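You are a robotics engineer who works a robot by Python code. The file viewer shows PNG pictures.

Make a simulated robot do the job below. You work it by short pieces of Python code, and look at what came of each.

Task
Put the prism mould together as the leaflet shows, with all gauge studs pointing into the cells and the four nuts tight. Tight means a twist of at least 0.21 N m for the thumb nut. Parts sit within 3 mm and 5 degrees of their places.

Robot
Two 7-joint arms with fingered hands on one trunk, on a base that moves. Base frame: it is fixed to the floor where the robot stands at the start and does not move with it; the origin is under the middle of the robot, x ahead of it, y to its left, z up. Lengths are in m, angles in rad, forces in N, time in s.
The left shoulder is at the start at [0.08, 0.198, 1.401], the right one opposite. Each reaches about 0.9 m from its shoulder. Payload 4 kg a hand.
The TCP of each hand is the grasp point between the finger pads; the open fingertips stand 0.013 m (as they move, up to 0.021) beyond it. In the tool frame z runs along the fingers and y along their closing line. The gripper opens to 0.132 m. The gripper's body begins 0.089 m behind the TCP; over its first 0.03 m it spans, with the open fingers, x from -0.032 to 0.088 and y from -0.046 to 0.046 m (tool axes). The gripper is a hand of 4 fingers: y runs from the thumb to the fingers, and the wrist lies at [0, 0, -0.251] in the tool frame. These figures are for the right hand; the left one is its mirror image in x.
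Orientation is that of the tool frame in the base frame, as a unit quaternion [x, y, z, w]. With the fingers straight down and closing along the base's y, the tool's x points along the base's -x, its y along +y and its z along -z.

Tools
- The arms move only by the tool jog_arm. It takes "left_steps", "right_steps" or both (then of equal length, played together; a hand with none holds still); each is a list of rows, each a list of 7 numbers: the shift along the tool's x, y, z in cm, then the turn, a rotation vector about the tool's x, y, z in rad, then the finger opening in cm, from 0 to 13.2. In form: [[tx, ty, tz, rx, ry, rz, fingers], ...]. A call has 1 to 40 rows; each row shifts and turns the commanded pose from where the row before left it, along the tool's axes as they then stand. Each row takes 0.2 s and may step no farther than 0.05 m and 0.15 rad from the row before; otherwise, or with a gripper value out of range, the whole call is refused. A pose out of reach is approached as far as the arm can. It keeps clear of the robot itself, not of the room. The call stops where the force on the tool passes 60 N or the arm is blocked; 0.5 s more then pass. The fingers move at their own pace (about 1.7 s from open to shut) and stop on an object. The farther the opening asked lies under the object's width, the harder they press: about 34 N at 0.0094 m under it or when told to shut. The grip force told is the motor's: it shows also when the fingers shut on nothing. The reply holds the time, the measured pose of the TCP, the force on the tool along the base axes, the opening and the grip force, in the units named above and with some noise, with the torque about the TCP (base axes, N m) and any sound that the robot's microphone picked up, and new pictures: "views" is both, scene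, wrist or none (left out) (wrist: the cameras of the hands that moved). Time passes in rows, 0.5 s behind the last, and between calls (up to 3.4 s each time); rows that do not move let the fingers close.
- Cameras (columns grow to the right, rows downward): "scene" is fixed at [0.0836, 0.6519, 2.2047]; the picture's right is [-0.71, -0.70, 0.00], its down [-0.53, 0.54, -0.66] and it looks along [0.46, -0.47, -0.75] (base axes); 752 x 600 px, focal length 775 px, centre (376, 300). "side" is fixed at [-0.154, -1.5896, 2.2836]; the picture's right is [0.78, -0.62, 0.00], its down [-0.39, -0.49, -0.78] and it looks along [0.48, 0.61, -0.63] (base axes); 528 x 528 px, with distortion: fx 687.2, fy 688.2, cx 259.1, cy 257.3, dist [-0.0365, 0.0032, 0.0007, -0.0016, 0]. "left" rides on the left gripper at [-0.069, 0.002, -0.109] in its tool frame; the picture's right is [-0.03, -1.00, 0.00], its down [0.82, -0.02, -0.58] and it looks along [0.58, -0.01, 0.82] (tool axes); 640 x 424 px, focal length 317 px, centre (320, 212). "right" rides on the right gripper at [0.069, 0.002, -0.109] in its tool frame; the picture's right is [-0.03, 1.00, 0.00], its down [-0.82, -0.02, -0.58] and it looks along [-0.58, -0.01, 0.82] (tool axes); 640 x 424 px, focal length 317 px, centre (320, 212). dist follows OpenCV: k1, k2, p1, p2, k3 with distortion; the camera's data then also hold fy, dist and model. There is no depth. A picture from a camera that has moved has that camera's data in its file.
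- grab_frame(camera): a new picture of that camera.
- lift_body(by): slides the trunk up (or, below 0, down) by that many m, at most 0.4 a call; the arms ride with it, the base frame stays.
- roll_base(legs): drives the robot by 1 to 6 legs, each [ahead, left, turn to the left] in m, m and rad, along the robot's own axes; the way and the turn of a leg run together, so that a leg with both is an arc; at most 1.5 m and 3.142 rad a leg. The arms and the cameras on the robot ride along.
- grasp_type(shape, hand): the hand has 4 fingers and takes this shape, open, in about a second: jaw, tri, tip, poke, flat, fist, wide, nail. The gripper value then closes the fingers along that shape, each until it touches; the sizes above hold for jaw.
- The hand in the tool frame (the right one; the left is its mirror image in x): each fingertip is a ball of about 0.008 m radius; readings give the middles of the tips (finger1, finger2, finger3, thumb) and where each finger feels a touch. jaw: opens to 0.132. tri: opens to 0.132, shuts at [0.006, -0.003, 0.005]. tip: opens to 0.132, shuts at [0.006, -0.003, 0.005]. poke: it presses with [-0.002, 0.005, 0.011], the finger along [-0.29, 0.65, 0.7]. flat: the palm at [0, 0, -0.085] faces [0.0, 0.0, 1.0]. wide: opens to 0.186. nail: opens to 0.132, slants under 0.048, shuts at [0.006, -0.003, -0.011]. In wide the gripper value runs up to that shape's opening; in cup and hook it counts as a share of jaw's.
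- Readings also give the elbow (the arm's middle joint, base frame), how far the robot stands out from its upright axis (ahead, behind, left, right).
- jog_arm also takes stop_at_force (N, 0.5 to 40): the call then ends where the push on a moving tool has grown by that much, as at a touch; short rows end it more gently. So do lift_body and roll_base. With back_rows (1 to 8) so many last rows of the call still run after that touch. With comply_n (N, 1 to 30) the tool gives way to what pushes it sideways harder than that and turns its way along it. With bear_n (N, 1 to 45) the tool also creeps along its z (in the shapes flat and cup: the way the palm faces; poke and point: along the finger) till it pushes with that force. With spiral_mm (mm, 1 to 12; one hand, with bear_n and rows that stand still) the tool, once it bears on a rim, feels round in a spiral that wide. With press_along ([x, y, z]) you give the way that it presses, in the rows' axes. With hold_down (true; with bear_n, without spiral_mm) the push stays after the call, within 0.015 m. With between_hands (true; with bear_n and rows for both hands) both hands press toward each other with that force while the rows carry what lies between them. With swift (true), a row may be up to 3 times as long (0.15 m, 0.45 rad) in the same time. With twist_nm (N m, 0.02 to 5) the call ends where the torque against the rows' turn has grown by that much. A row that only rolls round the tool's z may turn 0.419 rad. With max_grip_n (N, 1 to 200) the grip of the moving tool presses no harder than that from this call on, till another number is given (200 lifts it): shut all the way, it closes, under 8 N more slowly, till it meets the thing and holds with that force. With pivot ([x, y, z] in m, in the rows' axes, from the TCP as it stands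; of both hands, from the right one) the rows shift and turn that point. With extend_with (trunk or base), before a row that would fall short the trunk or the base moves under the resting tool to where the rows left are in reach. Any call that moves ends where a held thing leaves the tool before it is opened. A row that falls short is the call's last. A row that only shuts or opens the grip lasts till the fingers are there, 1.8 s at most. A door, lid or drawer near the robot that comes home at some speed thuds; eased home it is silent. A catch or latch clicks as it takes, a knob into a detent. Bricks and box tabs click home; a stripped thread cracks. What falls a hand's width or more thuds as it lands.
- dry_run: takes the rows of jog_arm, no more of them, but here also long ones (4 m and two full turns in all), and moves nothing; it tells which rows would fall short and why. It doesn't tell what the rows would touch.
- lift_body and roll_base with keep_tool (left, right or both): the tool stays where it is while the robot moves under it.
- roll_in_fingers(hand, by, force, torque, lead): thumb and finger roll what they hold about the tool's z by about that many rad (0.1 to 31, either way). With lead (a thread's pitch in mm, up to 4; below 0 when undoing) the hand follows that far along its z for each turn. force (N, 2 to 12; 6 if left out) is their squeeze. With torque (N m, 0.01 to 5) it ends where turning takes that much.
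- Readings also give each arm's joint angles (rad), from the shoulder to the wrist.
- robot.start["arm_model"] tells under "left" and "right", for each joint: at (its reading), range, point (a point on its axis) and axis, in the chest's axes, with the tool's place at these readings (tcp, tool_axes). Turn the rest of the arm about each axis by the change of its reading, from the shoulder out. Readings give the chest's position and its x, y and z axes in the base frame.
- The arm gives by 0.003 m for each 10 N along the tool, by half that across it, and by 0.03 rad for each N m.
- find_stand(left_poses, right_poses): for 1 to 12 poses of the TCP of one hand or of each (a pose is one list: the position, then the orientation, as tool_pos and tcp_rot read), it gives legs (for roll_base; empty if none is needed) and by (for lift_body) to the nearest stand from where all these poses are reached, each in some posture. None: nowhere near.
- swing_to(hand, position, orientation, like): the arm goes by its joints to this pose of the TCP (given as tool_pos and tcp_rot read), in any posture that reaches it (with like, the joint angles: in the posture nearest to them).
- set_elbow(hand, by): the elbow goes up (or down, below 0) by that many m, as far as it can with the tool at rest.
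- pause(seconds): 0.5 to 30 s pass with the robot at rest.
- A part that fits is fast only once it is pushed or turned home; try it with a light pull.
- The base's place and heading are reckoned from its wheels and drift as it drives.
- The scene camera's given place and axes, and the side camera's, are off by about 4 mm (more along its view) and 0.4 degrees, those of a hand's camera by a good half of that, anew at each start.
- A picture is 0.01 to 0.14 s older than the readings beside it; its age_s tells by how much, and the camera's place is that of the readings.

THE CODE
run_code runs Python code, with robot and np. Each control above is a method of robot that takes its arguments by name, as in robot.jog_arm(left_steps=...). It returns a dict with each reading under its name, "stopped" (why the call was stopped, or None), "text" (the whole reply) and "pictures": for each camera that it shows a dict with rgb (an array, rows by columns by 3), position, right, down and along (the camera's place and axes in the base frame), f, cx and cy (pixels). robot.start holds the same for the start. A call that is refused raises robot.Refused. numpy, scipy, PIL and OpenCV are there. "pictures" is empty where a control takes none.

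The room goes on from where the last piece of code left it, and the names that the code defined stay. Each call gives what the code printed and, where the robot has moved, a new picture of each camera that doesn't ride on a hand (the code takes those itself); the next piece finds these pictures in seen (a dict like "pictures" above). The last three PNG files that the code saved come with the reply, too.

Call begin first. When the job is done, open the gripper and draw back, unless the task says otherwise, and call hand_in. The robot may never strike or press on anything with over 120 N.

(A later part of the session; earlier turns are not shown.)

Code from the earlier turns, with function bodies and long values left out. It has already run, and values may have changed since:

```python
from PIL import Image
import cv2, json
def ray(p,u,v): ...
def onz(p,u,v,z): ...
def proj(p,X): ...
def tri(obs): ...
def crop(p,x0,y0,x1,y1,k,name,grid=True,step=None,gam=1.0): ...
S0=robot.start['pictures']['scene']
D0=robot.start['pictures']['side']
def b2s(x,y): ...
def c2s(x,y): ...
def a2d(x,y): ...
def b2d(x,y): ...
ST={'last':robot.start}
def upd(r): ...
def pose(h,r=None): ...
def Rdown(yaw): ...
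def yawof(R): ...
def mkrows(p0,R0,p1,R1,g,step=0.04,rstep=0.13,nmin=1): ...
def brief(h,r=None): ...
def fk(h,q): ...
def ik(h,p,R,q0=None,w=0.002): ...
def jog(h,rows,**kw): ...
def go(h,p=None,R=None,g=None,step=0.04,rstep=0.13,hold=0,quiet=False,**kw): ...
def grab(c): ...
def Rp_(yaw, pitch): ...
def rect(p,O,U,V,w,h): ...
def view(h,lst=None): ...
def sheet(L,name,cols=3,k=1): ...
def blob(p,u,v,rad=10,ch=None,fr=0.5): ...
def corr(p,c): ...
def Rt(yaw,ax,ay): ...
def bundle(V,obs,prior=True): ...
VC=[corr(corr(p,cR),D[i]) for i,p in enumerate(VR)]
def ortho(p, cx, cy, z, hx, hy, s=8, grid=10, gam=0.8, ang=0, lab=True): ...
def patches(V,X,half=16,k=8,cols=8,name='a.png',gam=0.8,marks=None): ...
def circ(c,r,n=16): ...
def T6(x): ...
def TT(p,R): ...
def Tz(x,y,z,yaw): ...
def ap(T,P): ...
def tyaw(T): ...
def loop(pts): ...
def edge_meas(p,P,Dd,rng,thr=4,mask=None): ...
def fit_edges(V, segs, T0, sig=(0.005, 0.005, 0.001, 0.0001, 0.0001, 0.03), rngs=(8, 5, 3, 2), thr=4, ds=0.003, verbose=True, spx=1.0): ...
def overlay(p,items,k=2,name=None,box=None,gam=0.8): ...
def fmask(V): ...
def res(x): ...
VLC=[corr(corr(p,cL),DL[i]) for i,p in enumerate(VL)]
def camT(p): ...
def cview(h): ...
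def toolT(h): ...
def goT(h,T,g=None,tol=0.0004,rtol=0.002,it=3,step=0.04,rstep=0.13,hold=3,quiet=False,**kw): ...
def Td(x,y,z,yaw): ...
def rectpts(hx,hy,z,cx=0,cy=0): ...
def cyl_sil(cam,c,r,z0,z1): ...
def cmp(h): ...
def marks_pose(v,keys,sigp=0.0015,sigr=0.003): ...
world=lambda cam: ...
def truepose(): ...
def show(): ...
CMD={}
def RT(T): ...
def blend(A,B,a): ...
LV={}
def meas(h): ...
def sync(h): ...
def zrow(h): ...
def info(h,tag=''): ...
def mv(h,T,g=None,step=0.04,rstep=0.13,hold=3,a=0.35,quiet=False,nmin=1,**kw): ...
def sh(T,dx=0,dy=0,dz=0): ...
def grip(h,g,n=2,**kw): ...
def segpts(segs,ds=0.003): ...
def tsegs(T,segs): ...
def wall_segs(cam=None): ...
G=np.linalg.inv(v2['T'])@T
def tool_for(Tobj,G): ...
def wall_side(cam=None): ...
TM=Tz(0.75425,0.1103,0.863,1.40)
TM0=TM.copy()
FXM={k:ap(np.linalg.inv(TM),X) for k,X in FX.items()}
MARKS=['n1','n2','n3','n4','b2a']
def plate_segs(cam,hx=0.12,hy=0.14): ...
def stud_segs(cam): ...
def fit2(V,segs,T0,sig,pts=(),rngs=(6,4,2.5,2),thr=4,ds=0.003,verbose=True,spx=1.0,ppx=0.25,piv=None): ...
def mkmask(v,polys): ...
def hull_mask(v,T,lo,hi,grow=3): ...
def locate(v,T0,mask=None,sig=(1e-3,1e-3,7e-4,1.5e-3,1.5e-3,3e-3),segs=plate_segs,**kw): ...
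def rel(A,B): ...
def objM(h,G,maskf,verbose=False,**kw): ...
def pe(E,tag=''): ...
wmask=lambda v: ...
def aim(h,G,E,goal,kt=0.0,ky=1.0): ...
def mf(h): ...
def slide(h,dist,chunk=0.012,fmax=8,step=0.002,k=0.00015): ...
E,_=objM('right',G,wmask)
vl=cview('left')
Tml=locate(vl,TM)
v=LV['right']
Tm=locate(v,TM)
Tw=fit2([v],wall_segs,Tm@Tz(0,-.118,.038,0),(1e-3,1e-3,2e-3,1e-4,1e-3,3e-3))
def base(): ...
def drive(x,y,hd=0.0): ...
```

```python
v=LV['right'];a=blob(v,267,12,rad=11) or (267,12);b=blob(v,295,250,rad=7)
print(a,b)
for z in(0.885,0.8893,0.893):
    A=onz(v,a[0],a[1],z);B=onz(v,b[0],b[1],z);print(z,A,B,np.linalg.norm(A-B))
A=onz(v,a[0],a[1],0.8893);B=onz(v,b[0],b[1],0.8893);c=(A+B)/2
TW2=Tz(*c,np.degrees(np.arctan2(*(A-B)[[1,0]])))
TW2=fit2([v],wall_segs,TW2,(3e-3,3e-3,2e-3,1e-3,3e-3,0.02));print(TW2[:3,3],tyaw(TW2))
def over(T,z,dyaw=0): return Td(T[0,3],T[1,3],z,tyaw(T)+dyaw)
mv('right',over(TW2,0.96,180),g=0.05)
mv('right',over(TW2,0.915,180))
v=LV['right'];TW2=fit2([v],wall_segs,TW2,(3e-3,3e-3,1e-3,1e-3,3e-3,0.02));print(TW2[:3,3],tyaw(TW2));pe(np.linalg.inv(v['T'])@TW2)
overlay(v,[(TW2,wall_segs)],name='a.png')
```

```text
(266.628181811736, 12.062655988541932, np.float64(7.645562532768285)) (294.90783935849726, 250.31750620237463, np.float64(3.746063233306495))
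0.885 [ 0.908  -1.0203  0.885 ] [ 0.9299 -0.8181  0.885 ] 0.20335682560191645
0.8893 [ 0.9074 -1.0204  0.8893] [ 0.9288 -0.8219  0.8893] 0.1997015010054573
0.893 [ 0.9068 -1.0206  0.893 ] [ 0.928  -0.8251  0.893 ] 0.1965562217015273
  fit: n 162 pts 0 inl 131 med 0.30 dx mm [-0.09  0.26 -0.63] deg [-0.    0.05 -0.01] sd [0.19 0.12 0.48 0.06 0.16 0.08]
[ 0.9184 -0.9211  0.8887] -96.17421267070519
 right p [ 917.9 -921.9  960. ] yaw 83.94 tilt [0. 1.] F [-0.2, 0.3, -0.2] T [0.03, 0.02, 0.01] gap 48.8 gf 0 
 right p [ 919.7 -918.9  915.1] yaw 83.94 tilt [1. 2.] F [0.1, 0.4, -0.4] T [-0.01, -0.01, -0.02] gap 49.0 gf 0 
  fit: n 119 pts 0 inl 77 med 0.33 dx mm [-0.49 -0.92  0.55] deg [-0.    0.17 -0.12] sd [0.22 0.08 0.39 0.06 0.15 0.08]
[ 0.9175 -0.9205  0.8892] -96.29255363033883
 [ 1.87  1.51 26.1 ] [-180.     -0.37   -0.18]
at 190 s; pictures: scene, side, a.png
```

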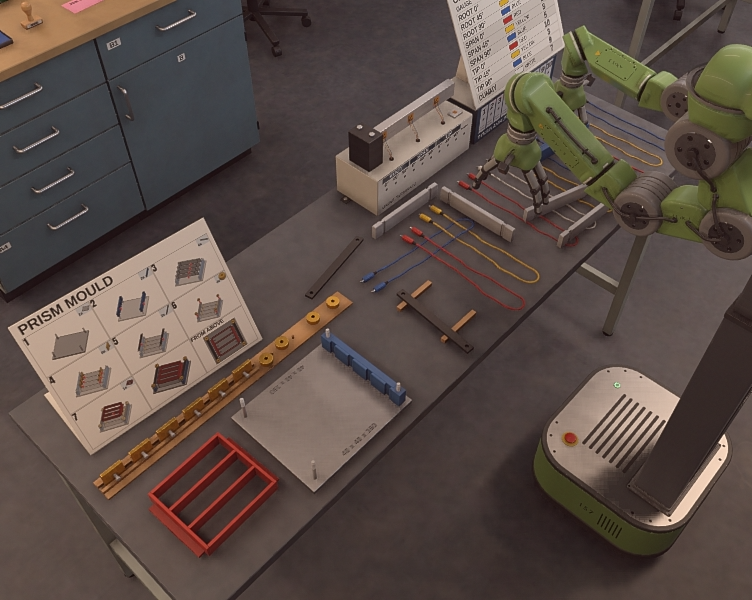

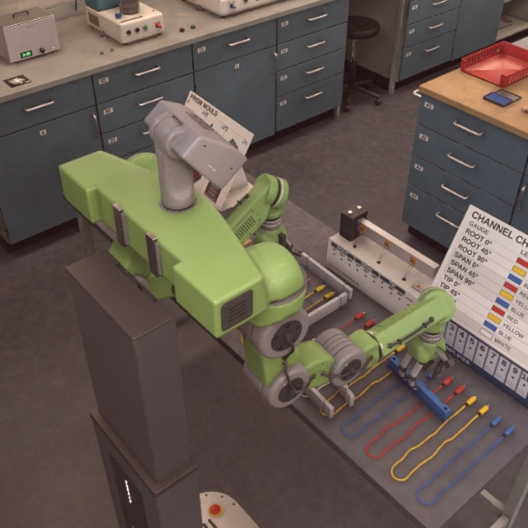

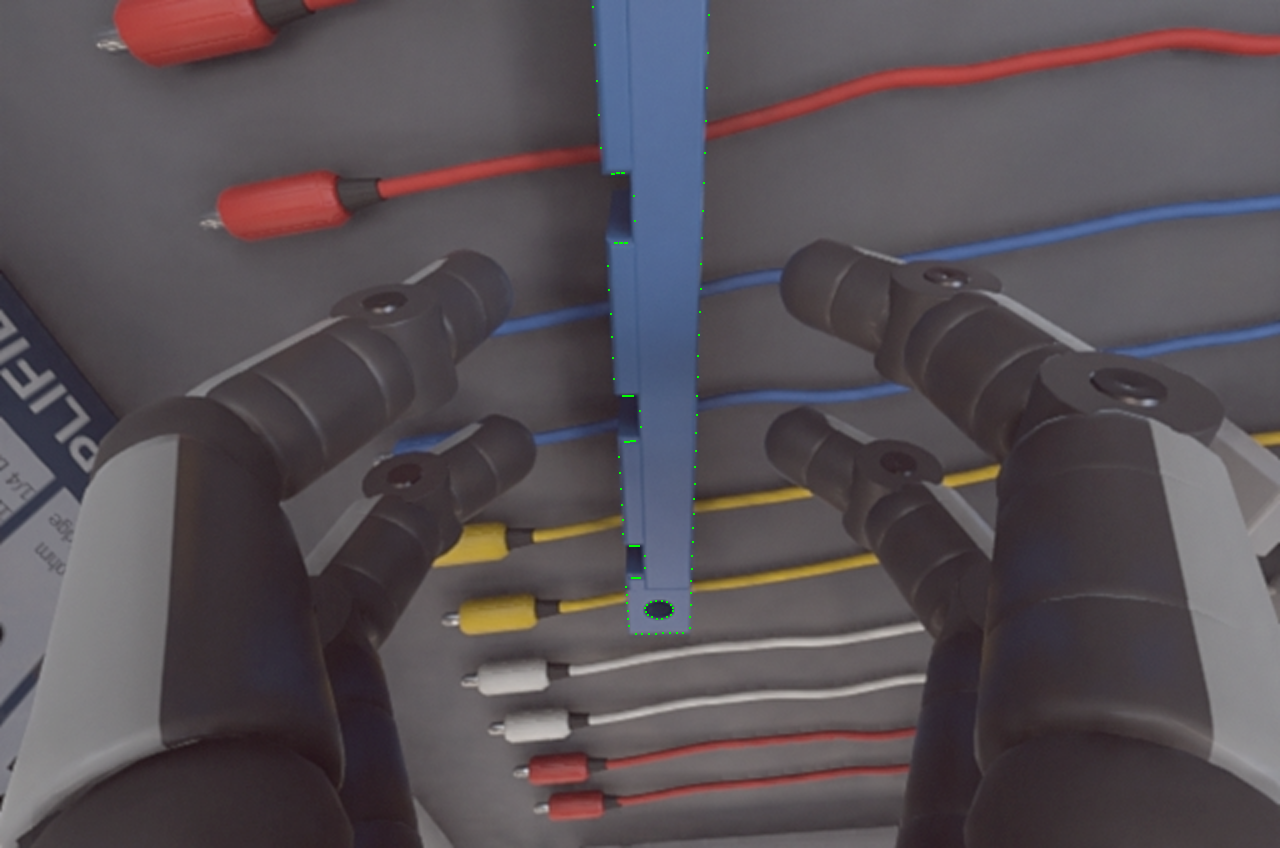

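```python
mv('right',over(TW2,0.880,180),step=0.008,stop_at_force=6)
grip('right',0.024,n=1);grip('right',0.0,n=3)
v1=LV['right'];T=fit2([v1],wall_segs,TW2,(3e-3,3e-3,2e-3,5e-4,2e-3,0.02));G=np.linalg.inv(v1['T'])@T;print(G)
mv('right',sh(CMD['right'],dz=0.03),step=0.005,hold=3)
mv('right',sh(CMD['right'],dz=0.11),step=0.025,hold=3)
v2=LV['right'];T=fit2([v2],wall_segs,v2['T']@G,(2e-3,2e-3,1e-3,5e-4,3e-3,0.02));G=np.linalg.inv(v2['T'])@T;print(G)
overlay(v2,[(T,wall_segs)],name='a.png')
mv('right',Td(0.78,-0.88,1.03,3),step=0.03,rstep=0.1)
```

```text
right p [ 917.9 -920.   879.1] yaw 83.95 tilt [1. 1.] F [-1.4, -0.2, 0.0] T [0.0, 0.01, -0.04] gap 49.0 gf 0 
grip right p [ 917.8 -920.   879.2] yaw 83.93 tilt [1. 1.] F [-1.2, -0.5, 1.2] T [0.01, 0.03, -0.02] gap 24.2 gf 6 
grip right p [ 918.1 -920.1  878.8] yaw 84.02 tilt [1. 2.] F [1.1, 0.2, -0.3] T [0.02, 0.01, 0.03] gap 23.2 gf 34 
  fit: n 116 pts 0 inl 80 med 0.28 dx mm [-0.97  0.57  0.77] deg [-0.    0.08  0.21] sd [0.2  0.06 0.27 0.03 0.1  0.07]
[[ 1.      0.0019  0.0034 -0.0002]
 [ 0.0019 -1.     -0.0007 -0.0004]
 [ 0.0034  0.0007 -1.     -0.0112]
 [ 0.      0.      0.      1.    ]]
 right p [ 917.5 -919.8  908. ] yaw 83.92 tilt [2. 1.] F [0.0, 0.8, -4.5] T [0.01, -0.04, 0.01] gap 23.2 gf 35 
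 right p [ 916.9 -919.8 1019.4] yaw 83.94 tilt [1. 2.] F [0.4, 0.0, -4.9] T [0.0, -0.01, 0.02] gap 23.2 gf 34 
  fit: n 120 pts 0 inl 82 med 0.42 dx mm [ 0.02 -0.14 -0.41] deg [ 0.    0.04 -0.19] sd [0.24 0.06 0.32 0.03 0.13 0.07]
[[ 1.      0.0053  0.0042 -0.0002]
 [ 0.0053 -1.     -0.0007 -0.0002]
 [ 0.0042  0.0007 -1.     -0.0108]
 [ 0.      0.      0.      1.    ]]
 right p [ 780.4 -880.9 1029.9] yaw 2.73 tilt [-3. -2.] F [0.0, 0.3, -3.7] T [0.0, 0.03, 0.02] gap 23.2 gf 34
at 202 s; pictures: scene, side, a.png
```

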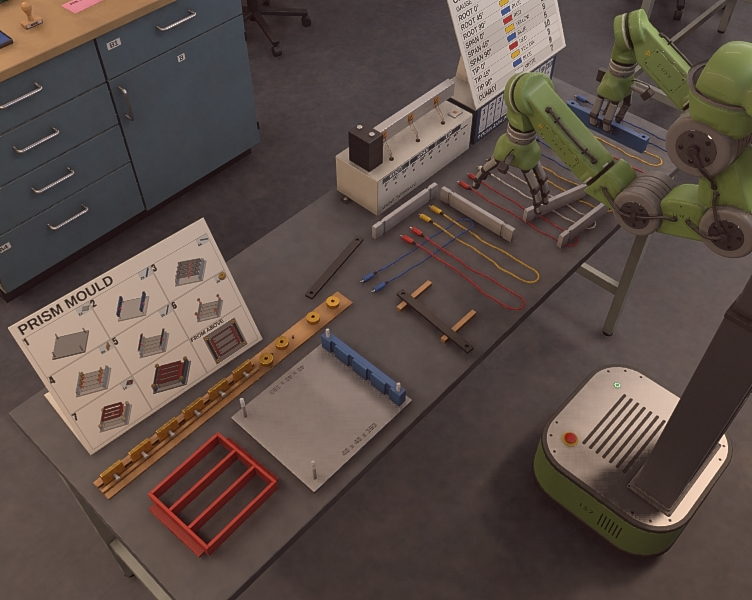

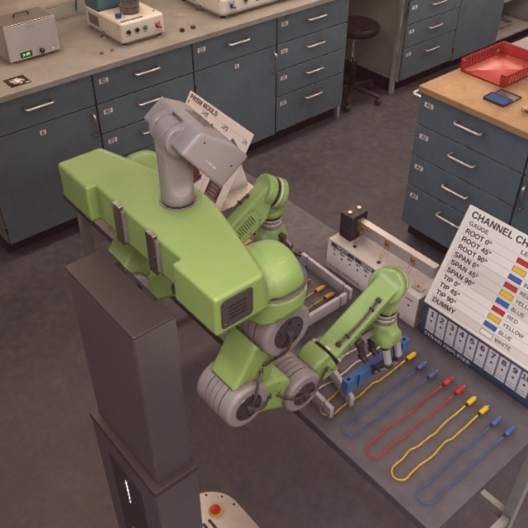

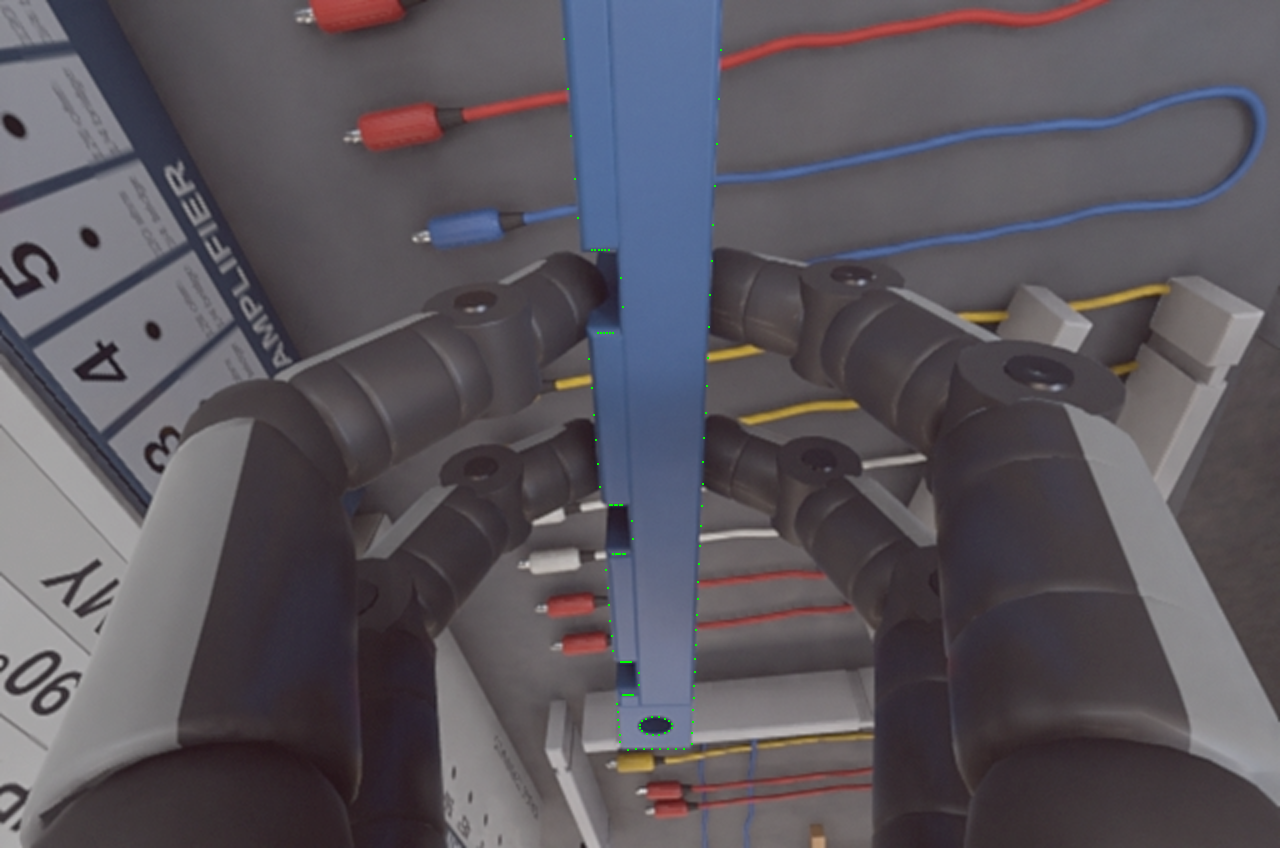

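```python
def wall_segs(cam=None):
    s=[((-.112,-.0098,0),(.112,-.0098,0),40),((-.112,-.009,0),(-.112,.009,0),8),((.112,-.009,0),(.112,.009,0),8)]
    xs=[-.112,-.085,-.071,-.033,-.019,.019,.033,.071,.085,.112]
    for i in range(9):
        y=(0.0098 if i in(0,8) else 0.0094) if i%2==0 else 0.004
        s.append(((xs[i]+.002,y,0),(xs[i+1]-.002,y,0),6 if i%2==0 else 2))
        if i>0:s.append(((xs[i],.0055,0),(xs[i],.0085,0),6))
    for x in(-.1,.1): s+=loop(circ((x,0,0),0.0045,16))
    return s
drive(0.29,0.19)
def showloc(v,T,name,extra=[],k=2,box=None):
    overlay(v,[(T,plate_segs),(T,stud_segs),(T,sum([loop(circ(FXM[k],.0035)) for k in MARKS],[]))]+extra,name=name,k=k,box=box)
mv('right',Td(0.75,0.12,1.02,1.4))
showloc(LV['right'],TM,'a.png')
```

```text
drive [0.2993 0.2088 0.006 ] None []
 right p [ 732.3   15.  1031.1] yaw 1.71 tilt [-1. -2.] F [-0.6, 0.9, -3.8] T [0.04, -0.04, -0.01] gap 23.2 gf 34 
 left p [ 731.   417.1 1069. ] yaw 101.42 tilt [8. 5.] F [0.6, 0.0, 1.0] T [0.01, 0.0, 0.03] gap 131.7 gf 0 
 right p [ 750.9  119.6 1022.6] yaw 1.72 tilt [-3. -2.] F [0.9, 0.4, -4.2] T [-0.03, 0.01, 0.02] gap 23.2 gf 34
at 211 s; pictures: scene, side, a.png
```

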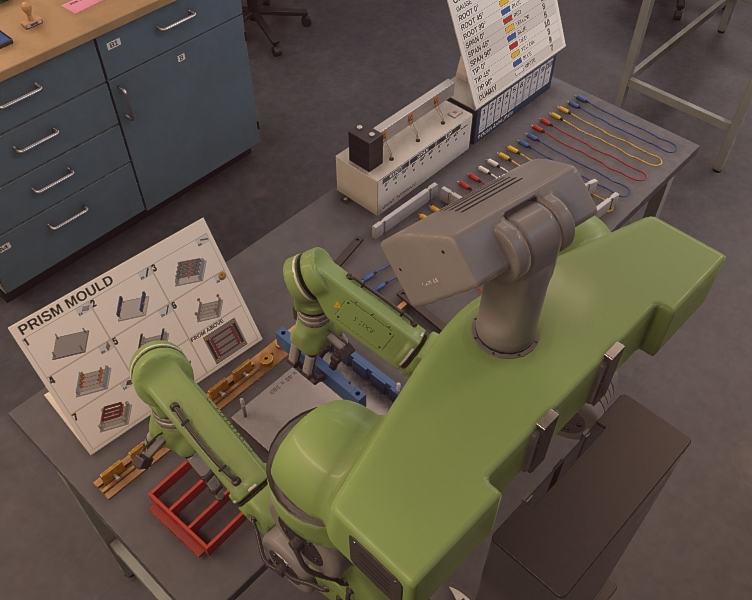

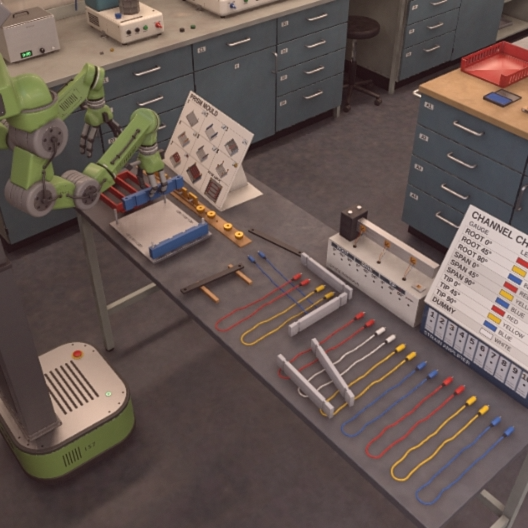

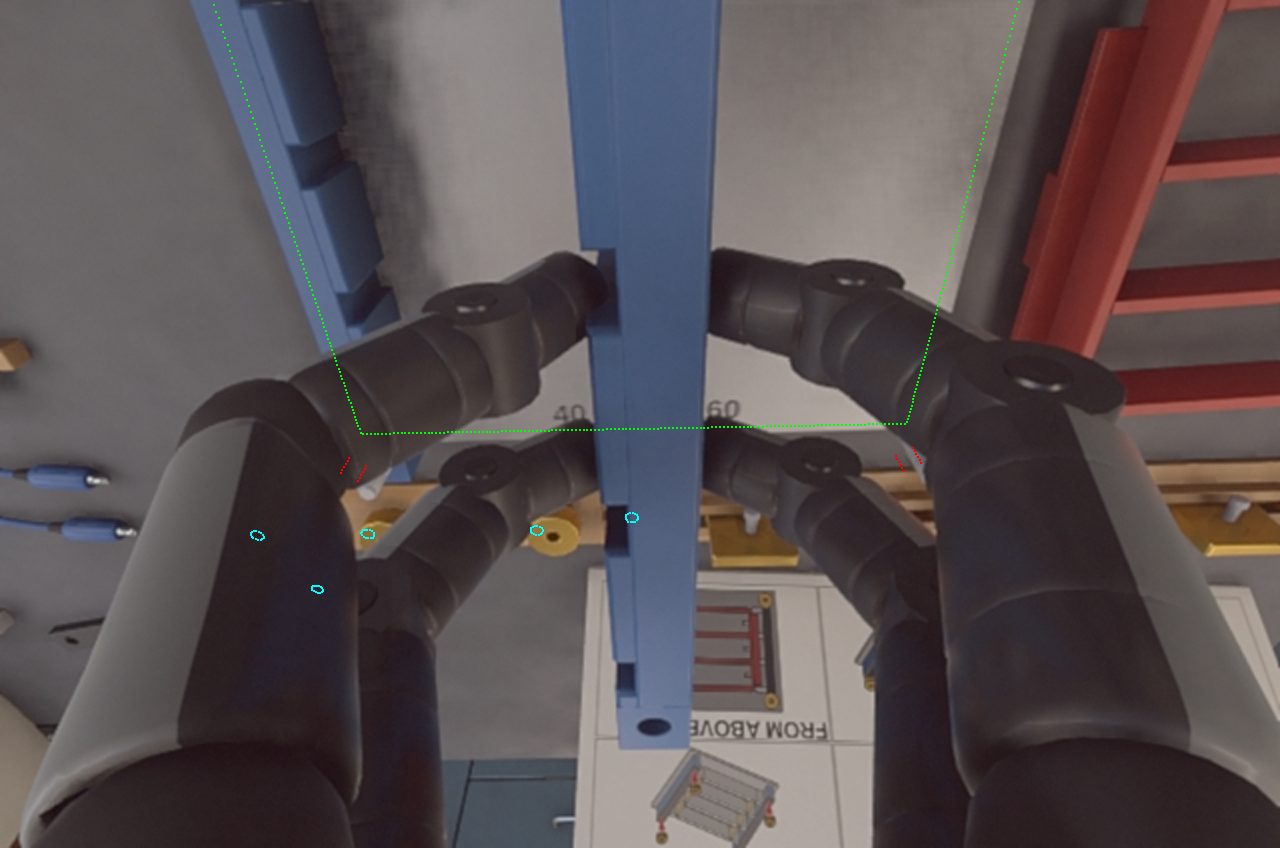

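```python
def grads(p):
    if '_g' not in p:
        im=cv2.GaussianBlur(p['rgb'].astype(np.float32),(0,0),1.0);p['_g']=(cv2.Sobel(im,-1,1,0)/8,cv2.Sobel(im,-1,0,1)/8)
    return p['_g']
def coarse(V,segs,T0,rx=0.02,ry=0.02,ra=1.5,dx=0.001,da=0.3,ds=0.005,clip=5):
    best=(-1,None);Ti=np.linalg.inv(T0)
    gx,gy=np.meshgrid(np.arange(-rx,rx+1e-6,dx),np.arange(-ry,ry+1e-6,dx));off=np.stack([gx.ravel(),gy.ravel(),0*gx.ravel()],1)
    for a in np.arange(-ra,ra+1e-6,da):
        T=T0@Tz(0,0,0,a);sc=np.zeros(len(off))
        for p in V:
            P,Dd=segpts(segs(ap(Ti,p['position'])) if callable(segs) else segs,ds);P=ap(T,P);Dd=Dd@T[:3,:3].T
            k=(P-p['position'])@p['along']>0.04;P=P[k];Dd=Dd[k]
            t=proj(p,P+Dd*1e-4)-proj(p,P);t/=np.linalg.norm(t,axis=1)[:,None];n=np.stack([-t[:,1],t[:,0]],1)
            uv=proj(p,(P[None]+(off@T0[:3,:3].T)[:,None]).reshape(-1,3)).reshape(len(off),-1,2)
            ok=(uv[...,0]>2)&(uv[...,0]<638)&(uv[...,1]>2)&(uv[...,1]<422);u=np.clip(uv[...,0],0,639).astype(int);w=np.clip(uv[...,1],0,423).astype(int)
            if p.get('mask') is not None: ok&=~p['mask'][w,u]
            Gx,Gy=grads(p);g=np.linalg.norm(Gx[w,u]*n[None,:,0,None]+Gy[w,u]*n[None,:,1,None],axis=-1);gt=np.linalg.norm(Gx[w,u]*t[None,:,0,None]+Gy[w,u]*t[None,:,1,None],axis=-1)
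            sc+=(np.clip(g-gt,0,clip)*ok).sum(1)
        j=sc.argmax()
        if sc[j]>best[0]:best=(sc[j],off[j],a)
    print('  coarse',best);return T0@Tz(*best[1],best[2])
def orthoM(p,Tm,cx,cy,z,hx,hy,s=8,grid=10,gam=0.8):
    q=dict(p);Ti=np.linalg.inv(Tm);q['position']=ap(Ti,p['position'])
    for k in('right','down','along'):q[k]=Ti[:3,:3]@p[k]
    return ortho(q,cx,cy,z,hx,hy,s,grid,gam)
ims=[orthoM(VC[11],TM0,0.185,-0.10,-0.009,0.035,0.15,s=5),orthoM(VC[7],TM0,0.185,-0.10,-0.009,0.035,0.15,s=5),orthoM(VC[3],TM0,0.185,-0.10,-0.009,0.035,0.15,s=5)]
Image.fromarray(np.vstack(ims)).save('a.png')
ims=[orthoM(VLC[i],TM0,0.185,0.13,0.030,0.04,0.13,s=6) for i in (1,2,4)]
Image.fromarray(np.vstack(ims)).save('b.png')
```

```text
at 211 s; pictures: a.png, b.png
```

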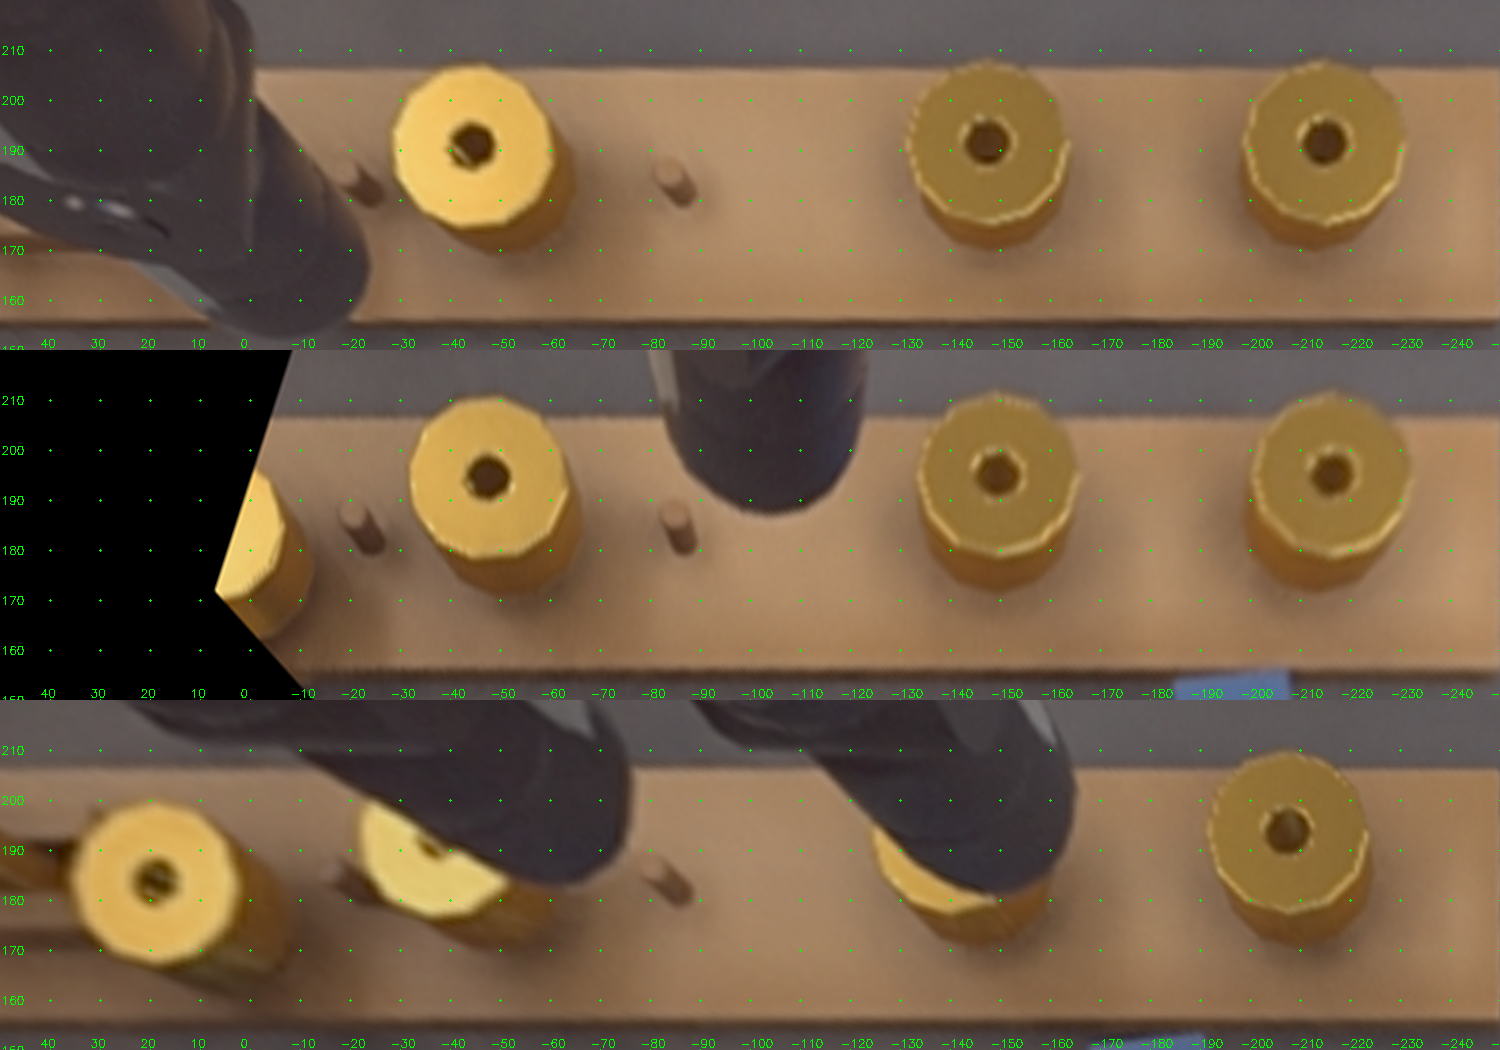

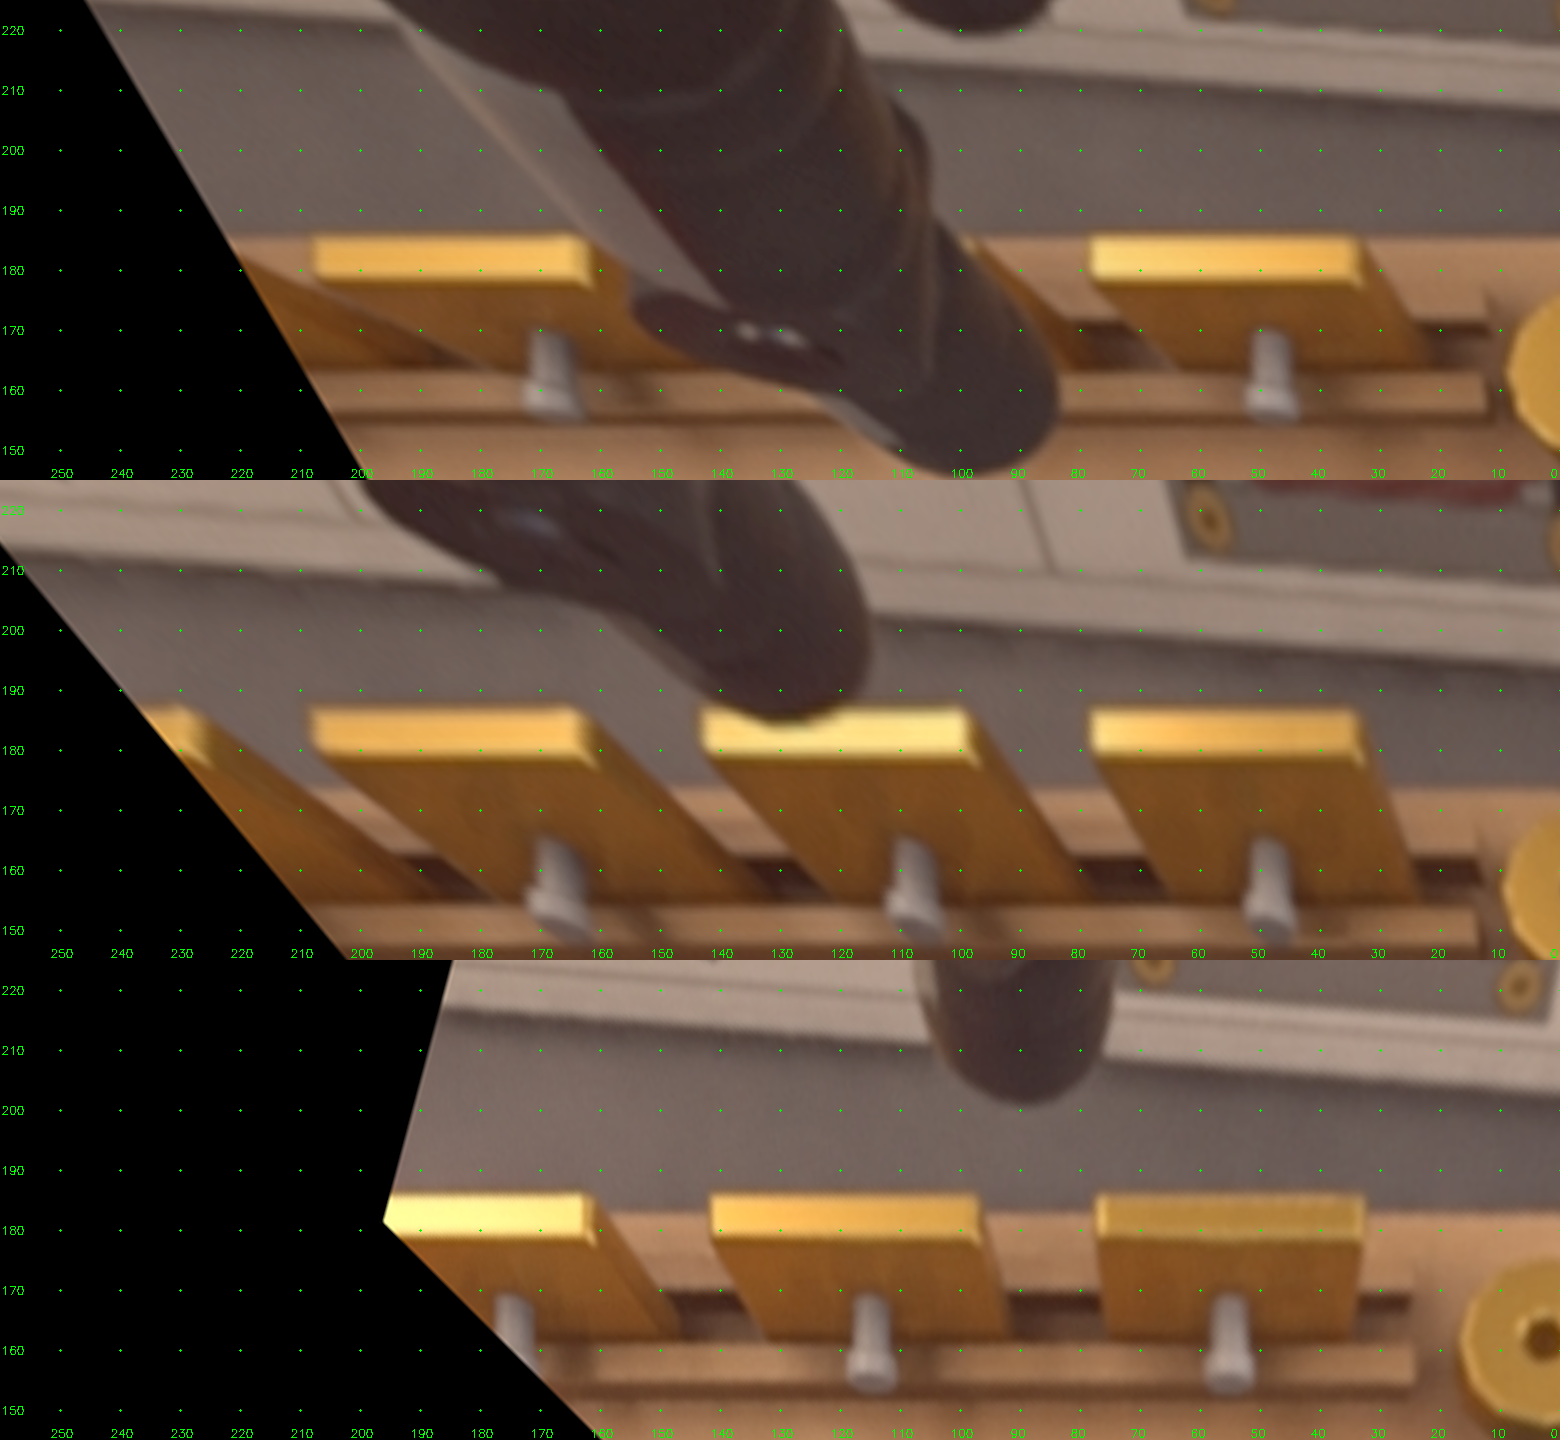

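```python
def splate_top(cam=None): return [((-.0035,-.021,0),(-.0035,.021,0),10),((.0035,-.021,0),(.0035,.021,0),10),((-.0025,-.0225,0),(.0025,-.0225,0),5),((-.0025,.0225,0),(.0025,.0225,0),5)]
SP=[Tz(0.182,0.055+0.065*i,0.0305,0) for i in range(6)]
for i in range(6):
    V=[VLC[j] for j in (0,1,2,3,4,5,7,9,11)]+[VC[j] for j in (9,10,11)]
    T=fit2(V,splate_top,TM0@SP[i],(2e-3,2e-3,2e-3,1e-4,1e-4,0.01),rngs=(3,2));SP[i]=np.linalg.inv(TM0)@T;pe(SP[i])
RACK=[((0.2065,-0.245,-0.009),(0.2065,0.01,-0.009)),((0.156,-0.245,-0.009),(0.156,0.40,-0.009))]
SPleft=list(range(6));PLACED=[tsegs(Tz(0.001,-0.1187,0.0395,0),wall_segs()[:-32])]
def static_segs(cam):
    s=plate_segs(cam)+RACK[:1]
    for i in SPleft: s=s+tsegs(SP[i],splate_top())
    return s
def occl(v,Tm):
    m=np.zeros((424,640),bool)
    for T,lo,hi in OCC: m|=hull_mask(v,Tm@T,lo,hi,grow=2)
    return m
OCC=[(Tz(0,-0.118,0,0),(-.112,-.01,0),(.112,.01,.04))]
def locate(v,T0,mask=None,sig=(1e-3,1e-3,7e-4,1.5e-3,1.5e-3,3e-3),segs=None,**kw):
    V=v if isinstance(v,list) else [v];W=[]
    for v in V:
        w=dict(v);m=mask(v) if callable(mask) else mask;w['mask']=occl(v,T0) if m is None else m|occl(v,T0);W.append(w)
    return fit2(W,segs or static_segs,T0,sig,pts=[FXM[k] for k in MARKS],piv=v['position'],**kw)
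def reloc(V,maskf,T0=None):
    global TM
    T0=TM if T0 is None else T0
    W=[dict(v,mask=maskf(v)) for v in V]
    T=coarse(W,lambda c:static_segs(c)+sum(PLACED,[])+sum([loop(circ(FXM[k],.0145,12)) for k in MARKS if k[0]=='n'],[]),T0)
    TM=locate(V,T,maskf,sig=(3e-3,3e-3,5e-4,7e-4,7e-4,0.01),rngs=(4,3,2));print('TM',TM[:3,3],tyaw(TM));return TM
va=LV['right'];T=fit2([va],wall_segs,va['T']@G,(2e-3,2e-3,1e-3,5e-4,3e-3,0.02));G=np.linalg.inv(va['T'])@T;print(G)
mv('right',Td(0.76,0.22,1.00,1.4));vb=LV['right']
reloc([va,vb],wmask)
overlay(vb,[(TM,static_segs),(TM,stud_segs),(vb['T']@G,wall_segs)],name='a.png')
```

```text
fit: n 310 pts 0 inl 253 med 0.22 dx mm [-1.31 -0.05  1.86] deg [-0.    0.   -0.05] sd [0.19 0.13 0.3  0.01 0.01 0.32]
 [180.69  54.95  32.36] [-0.    0.   -0.05]
  fit: n 230 pts 0 inl 189 med 0.26 dx mm [-1.02 -0.76  1.63] deg [-0.    0.   -0.13] sd [0.23 0.17 0.3  0.01 0.01 0.37]
 [180.98 119.24  32.13] [-0.    0.   -0.13]
  fit: n 205 pts 0 inl 160 med 0.19 dx mm [-0.75 -1.91  1.2 ] deg [-0.    0.    0.05] sd [0.2  0.17 0.25 0.01 0.01 0.39]
 [181.25 183.09  31.7 ] [-0.    0.    0.05]
  fit: n 83 pts 0 inl 70 med 0.30 dx mm [-0.17 -1.27 -0.03] deg [ 0.   -0.    0.08] sd [0.38 0.62 0.57 0.01 0.01 0.51]
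 [181.83 248.73  30.47] [ 0.   -0.    0.08]
  fit: n 58 pts 0 inl 45 med 0.55 dx mm [ 0.5  -0.65 -0.58] deg [ 0.   -0.   -0.04] sd [0.67 1.27 0.99 0.01 0.01 0.52]
 [182.5  314.35  29.92] [ 0.   -0.   -0.04]
  fit: n 8 pts 0 inl 2 med 1.05 dx mm [-0.35 -1.73 -3.17] deg [ 0. -0.  0.] sd [1.67 1.77 1.19 0.01 0.01 0.57]
 [181.65 378.27  27.33] [ 0. -0.  0.]
  fit: n 120 pts 0 inl 91 med 0.50 dx mm [0.05 0.24 0.75] deg [ 0.   -0.16 -0.08] sd [0.23 0.08 0.34 0.03 0.13 0.08]
[[ 1.      0.0067  0.0014 -0.0001]
 [ 0.0067 -1.     -0.0007 -0.0005]
 [ 0.0014  0.0007 -1.     -0.0115]
 [ 0.      0.      0.      1.    ]]
 right p [ 758.6  220.8 1001.6] yaw 1.24 tilt [1. 2.] F [0.9, 0.3, -4.3] T [0.0, 0.01, 0.0] gap 23.2 gf 34 
  coarse (np.float64(1560.5182599796935), array([0.005, 0.007, 0.   ]), np.float64(0.6000000000000005))
  fit: n 203 pts 2 inl 124 med 0.33 dx mm [ 0.21 -0.36 -0.34] deg [ 0.03 -0.   -0.  ] sd [0.35 0.24 0.24 0.03 0.04 0.05]
TM [0.7593 0.1172 0.8626] 1.995403313798896
at 212 s; pictures: scene, side, a.png
```

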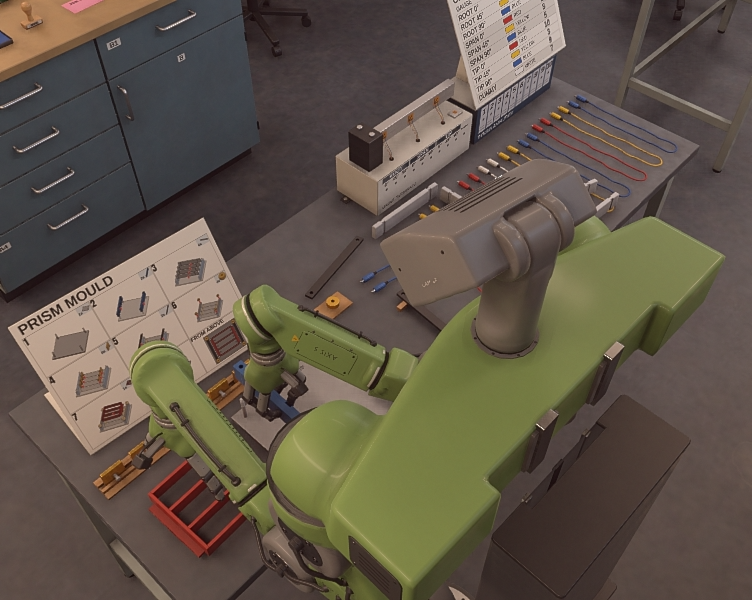

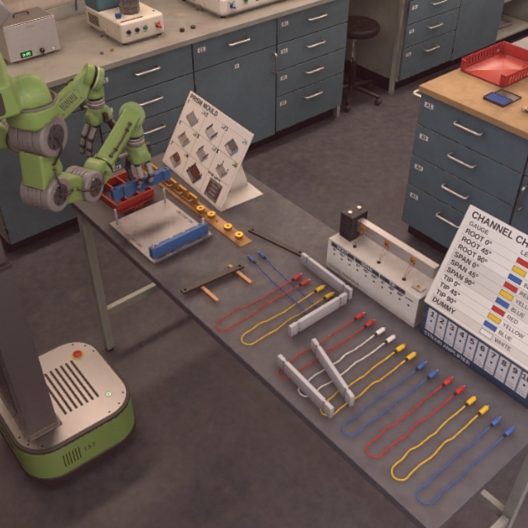

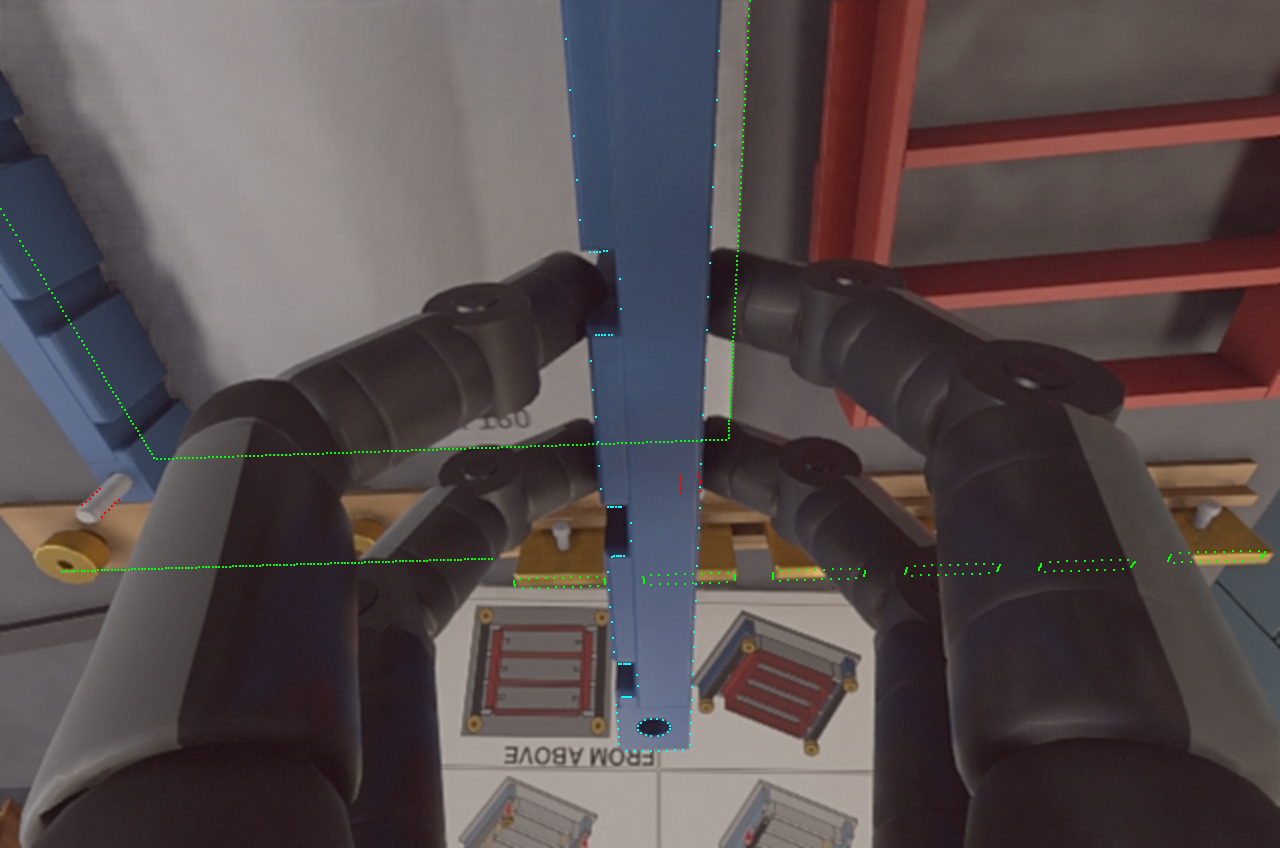

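```python
SPleft=[]
goal=lambda z:Tz(0,0.118,z,180)
mv('right',tool_for(TM@goal(0.111),G),step=0.01,hold=4)
mv('left',TT([0.745,0.41,0.985],Rt(92,-15,0)),hold=5)
meas('right')
E,Tm=objM('right',G,wmask,verbose=True);pe(np.linalg.inv(goal(0))@E,'right')
vl=cview('left');vr=LV['right']
def wall_back(cam=None):
    s=wall_segs()+[((-.112,-.0098,-.0395),(.112,-.0098,-.0395),30)]
    for x in(-.112,.112): s.append(((x,-.0098,-.039),(x,-.0098,0),12))
    return s
Tml=locate(vl,TM,hull_mask(vl,TM@E,(-.112,-.01,-.04),(.112,.01,0)),segs=lambda c:plate_segs(c)+stud_segs(c)[4:]+[((-0.12,.14,0),(0.12,.14,0))]);Twl=fit2([vl],wall_back,Tml@E,(2e-3,1e-3,2e-3,1e-3,1e-2,3e-3));pe(np.linalg.inv(goal(0))@np.linalg.inv(Tml)@Twl,'left')
overlay(vr,[(vr['T']@G,wall_segs),(Tm,static_segs),(Tm,stud_segs)],name='a.png')
overlay(vl,[(Twl,wall_back),(Tml,plate_segs),(Tml,stud_segs)],k=4,box=(120,160,520,380),name='b.png')
```

```text
right p [754.5 235.7 960.7] yaw 2.24 tilt [-4.  1.] F [-0.3, -0.5, -4.8] T [0.0, 0.0, 0.01] gap 23.2 gf 35 
 left p [745.6 409.5 983.1] yaw 91.90 tilt [  -0. -259.] F [-1.0, -0.2, 0.6] T [-0.02, 0.02, 0.0] gap 131.7 gf 0 
  fit: n 14 pts 0 inl 8 med 0.15 dx mm [-0.55  0.   -0.21] deg [ 0.    0.02 -0.02] sd [0.82 1.   0.63 0.08 0.08 0.15]
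right [  0.54  -0.6  109.23] [-0.06 -0.17 -0.07]
  fit: n 175 pts 0 inl 160 med 0.14 dx mm [-0.45 -1.12 -0.17] deg [-0.    0.07  0.1 ] sd [0.62 0.39 0.42 0.07 0.07 0.09]
  fit: n 212 pts 0 inl 188 med 0.19 dx mm [-1.3  -0.46 -0.55] deg [ 0.    0.21 -0.02] sd [0.16 0.32 0.14 0.06 0.09 0.16]
left [ -0.76  -1.06 108.67] [-0.06  0.03 -0.1 ]
at 217 s; pictures: scene, side, a.png, b.png
```

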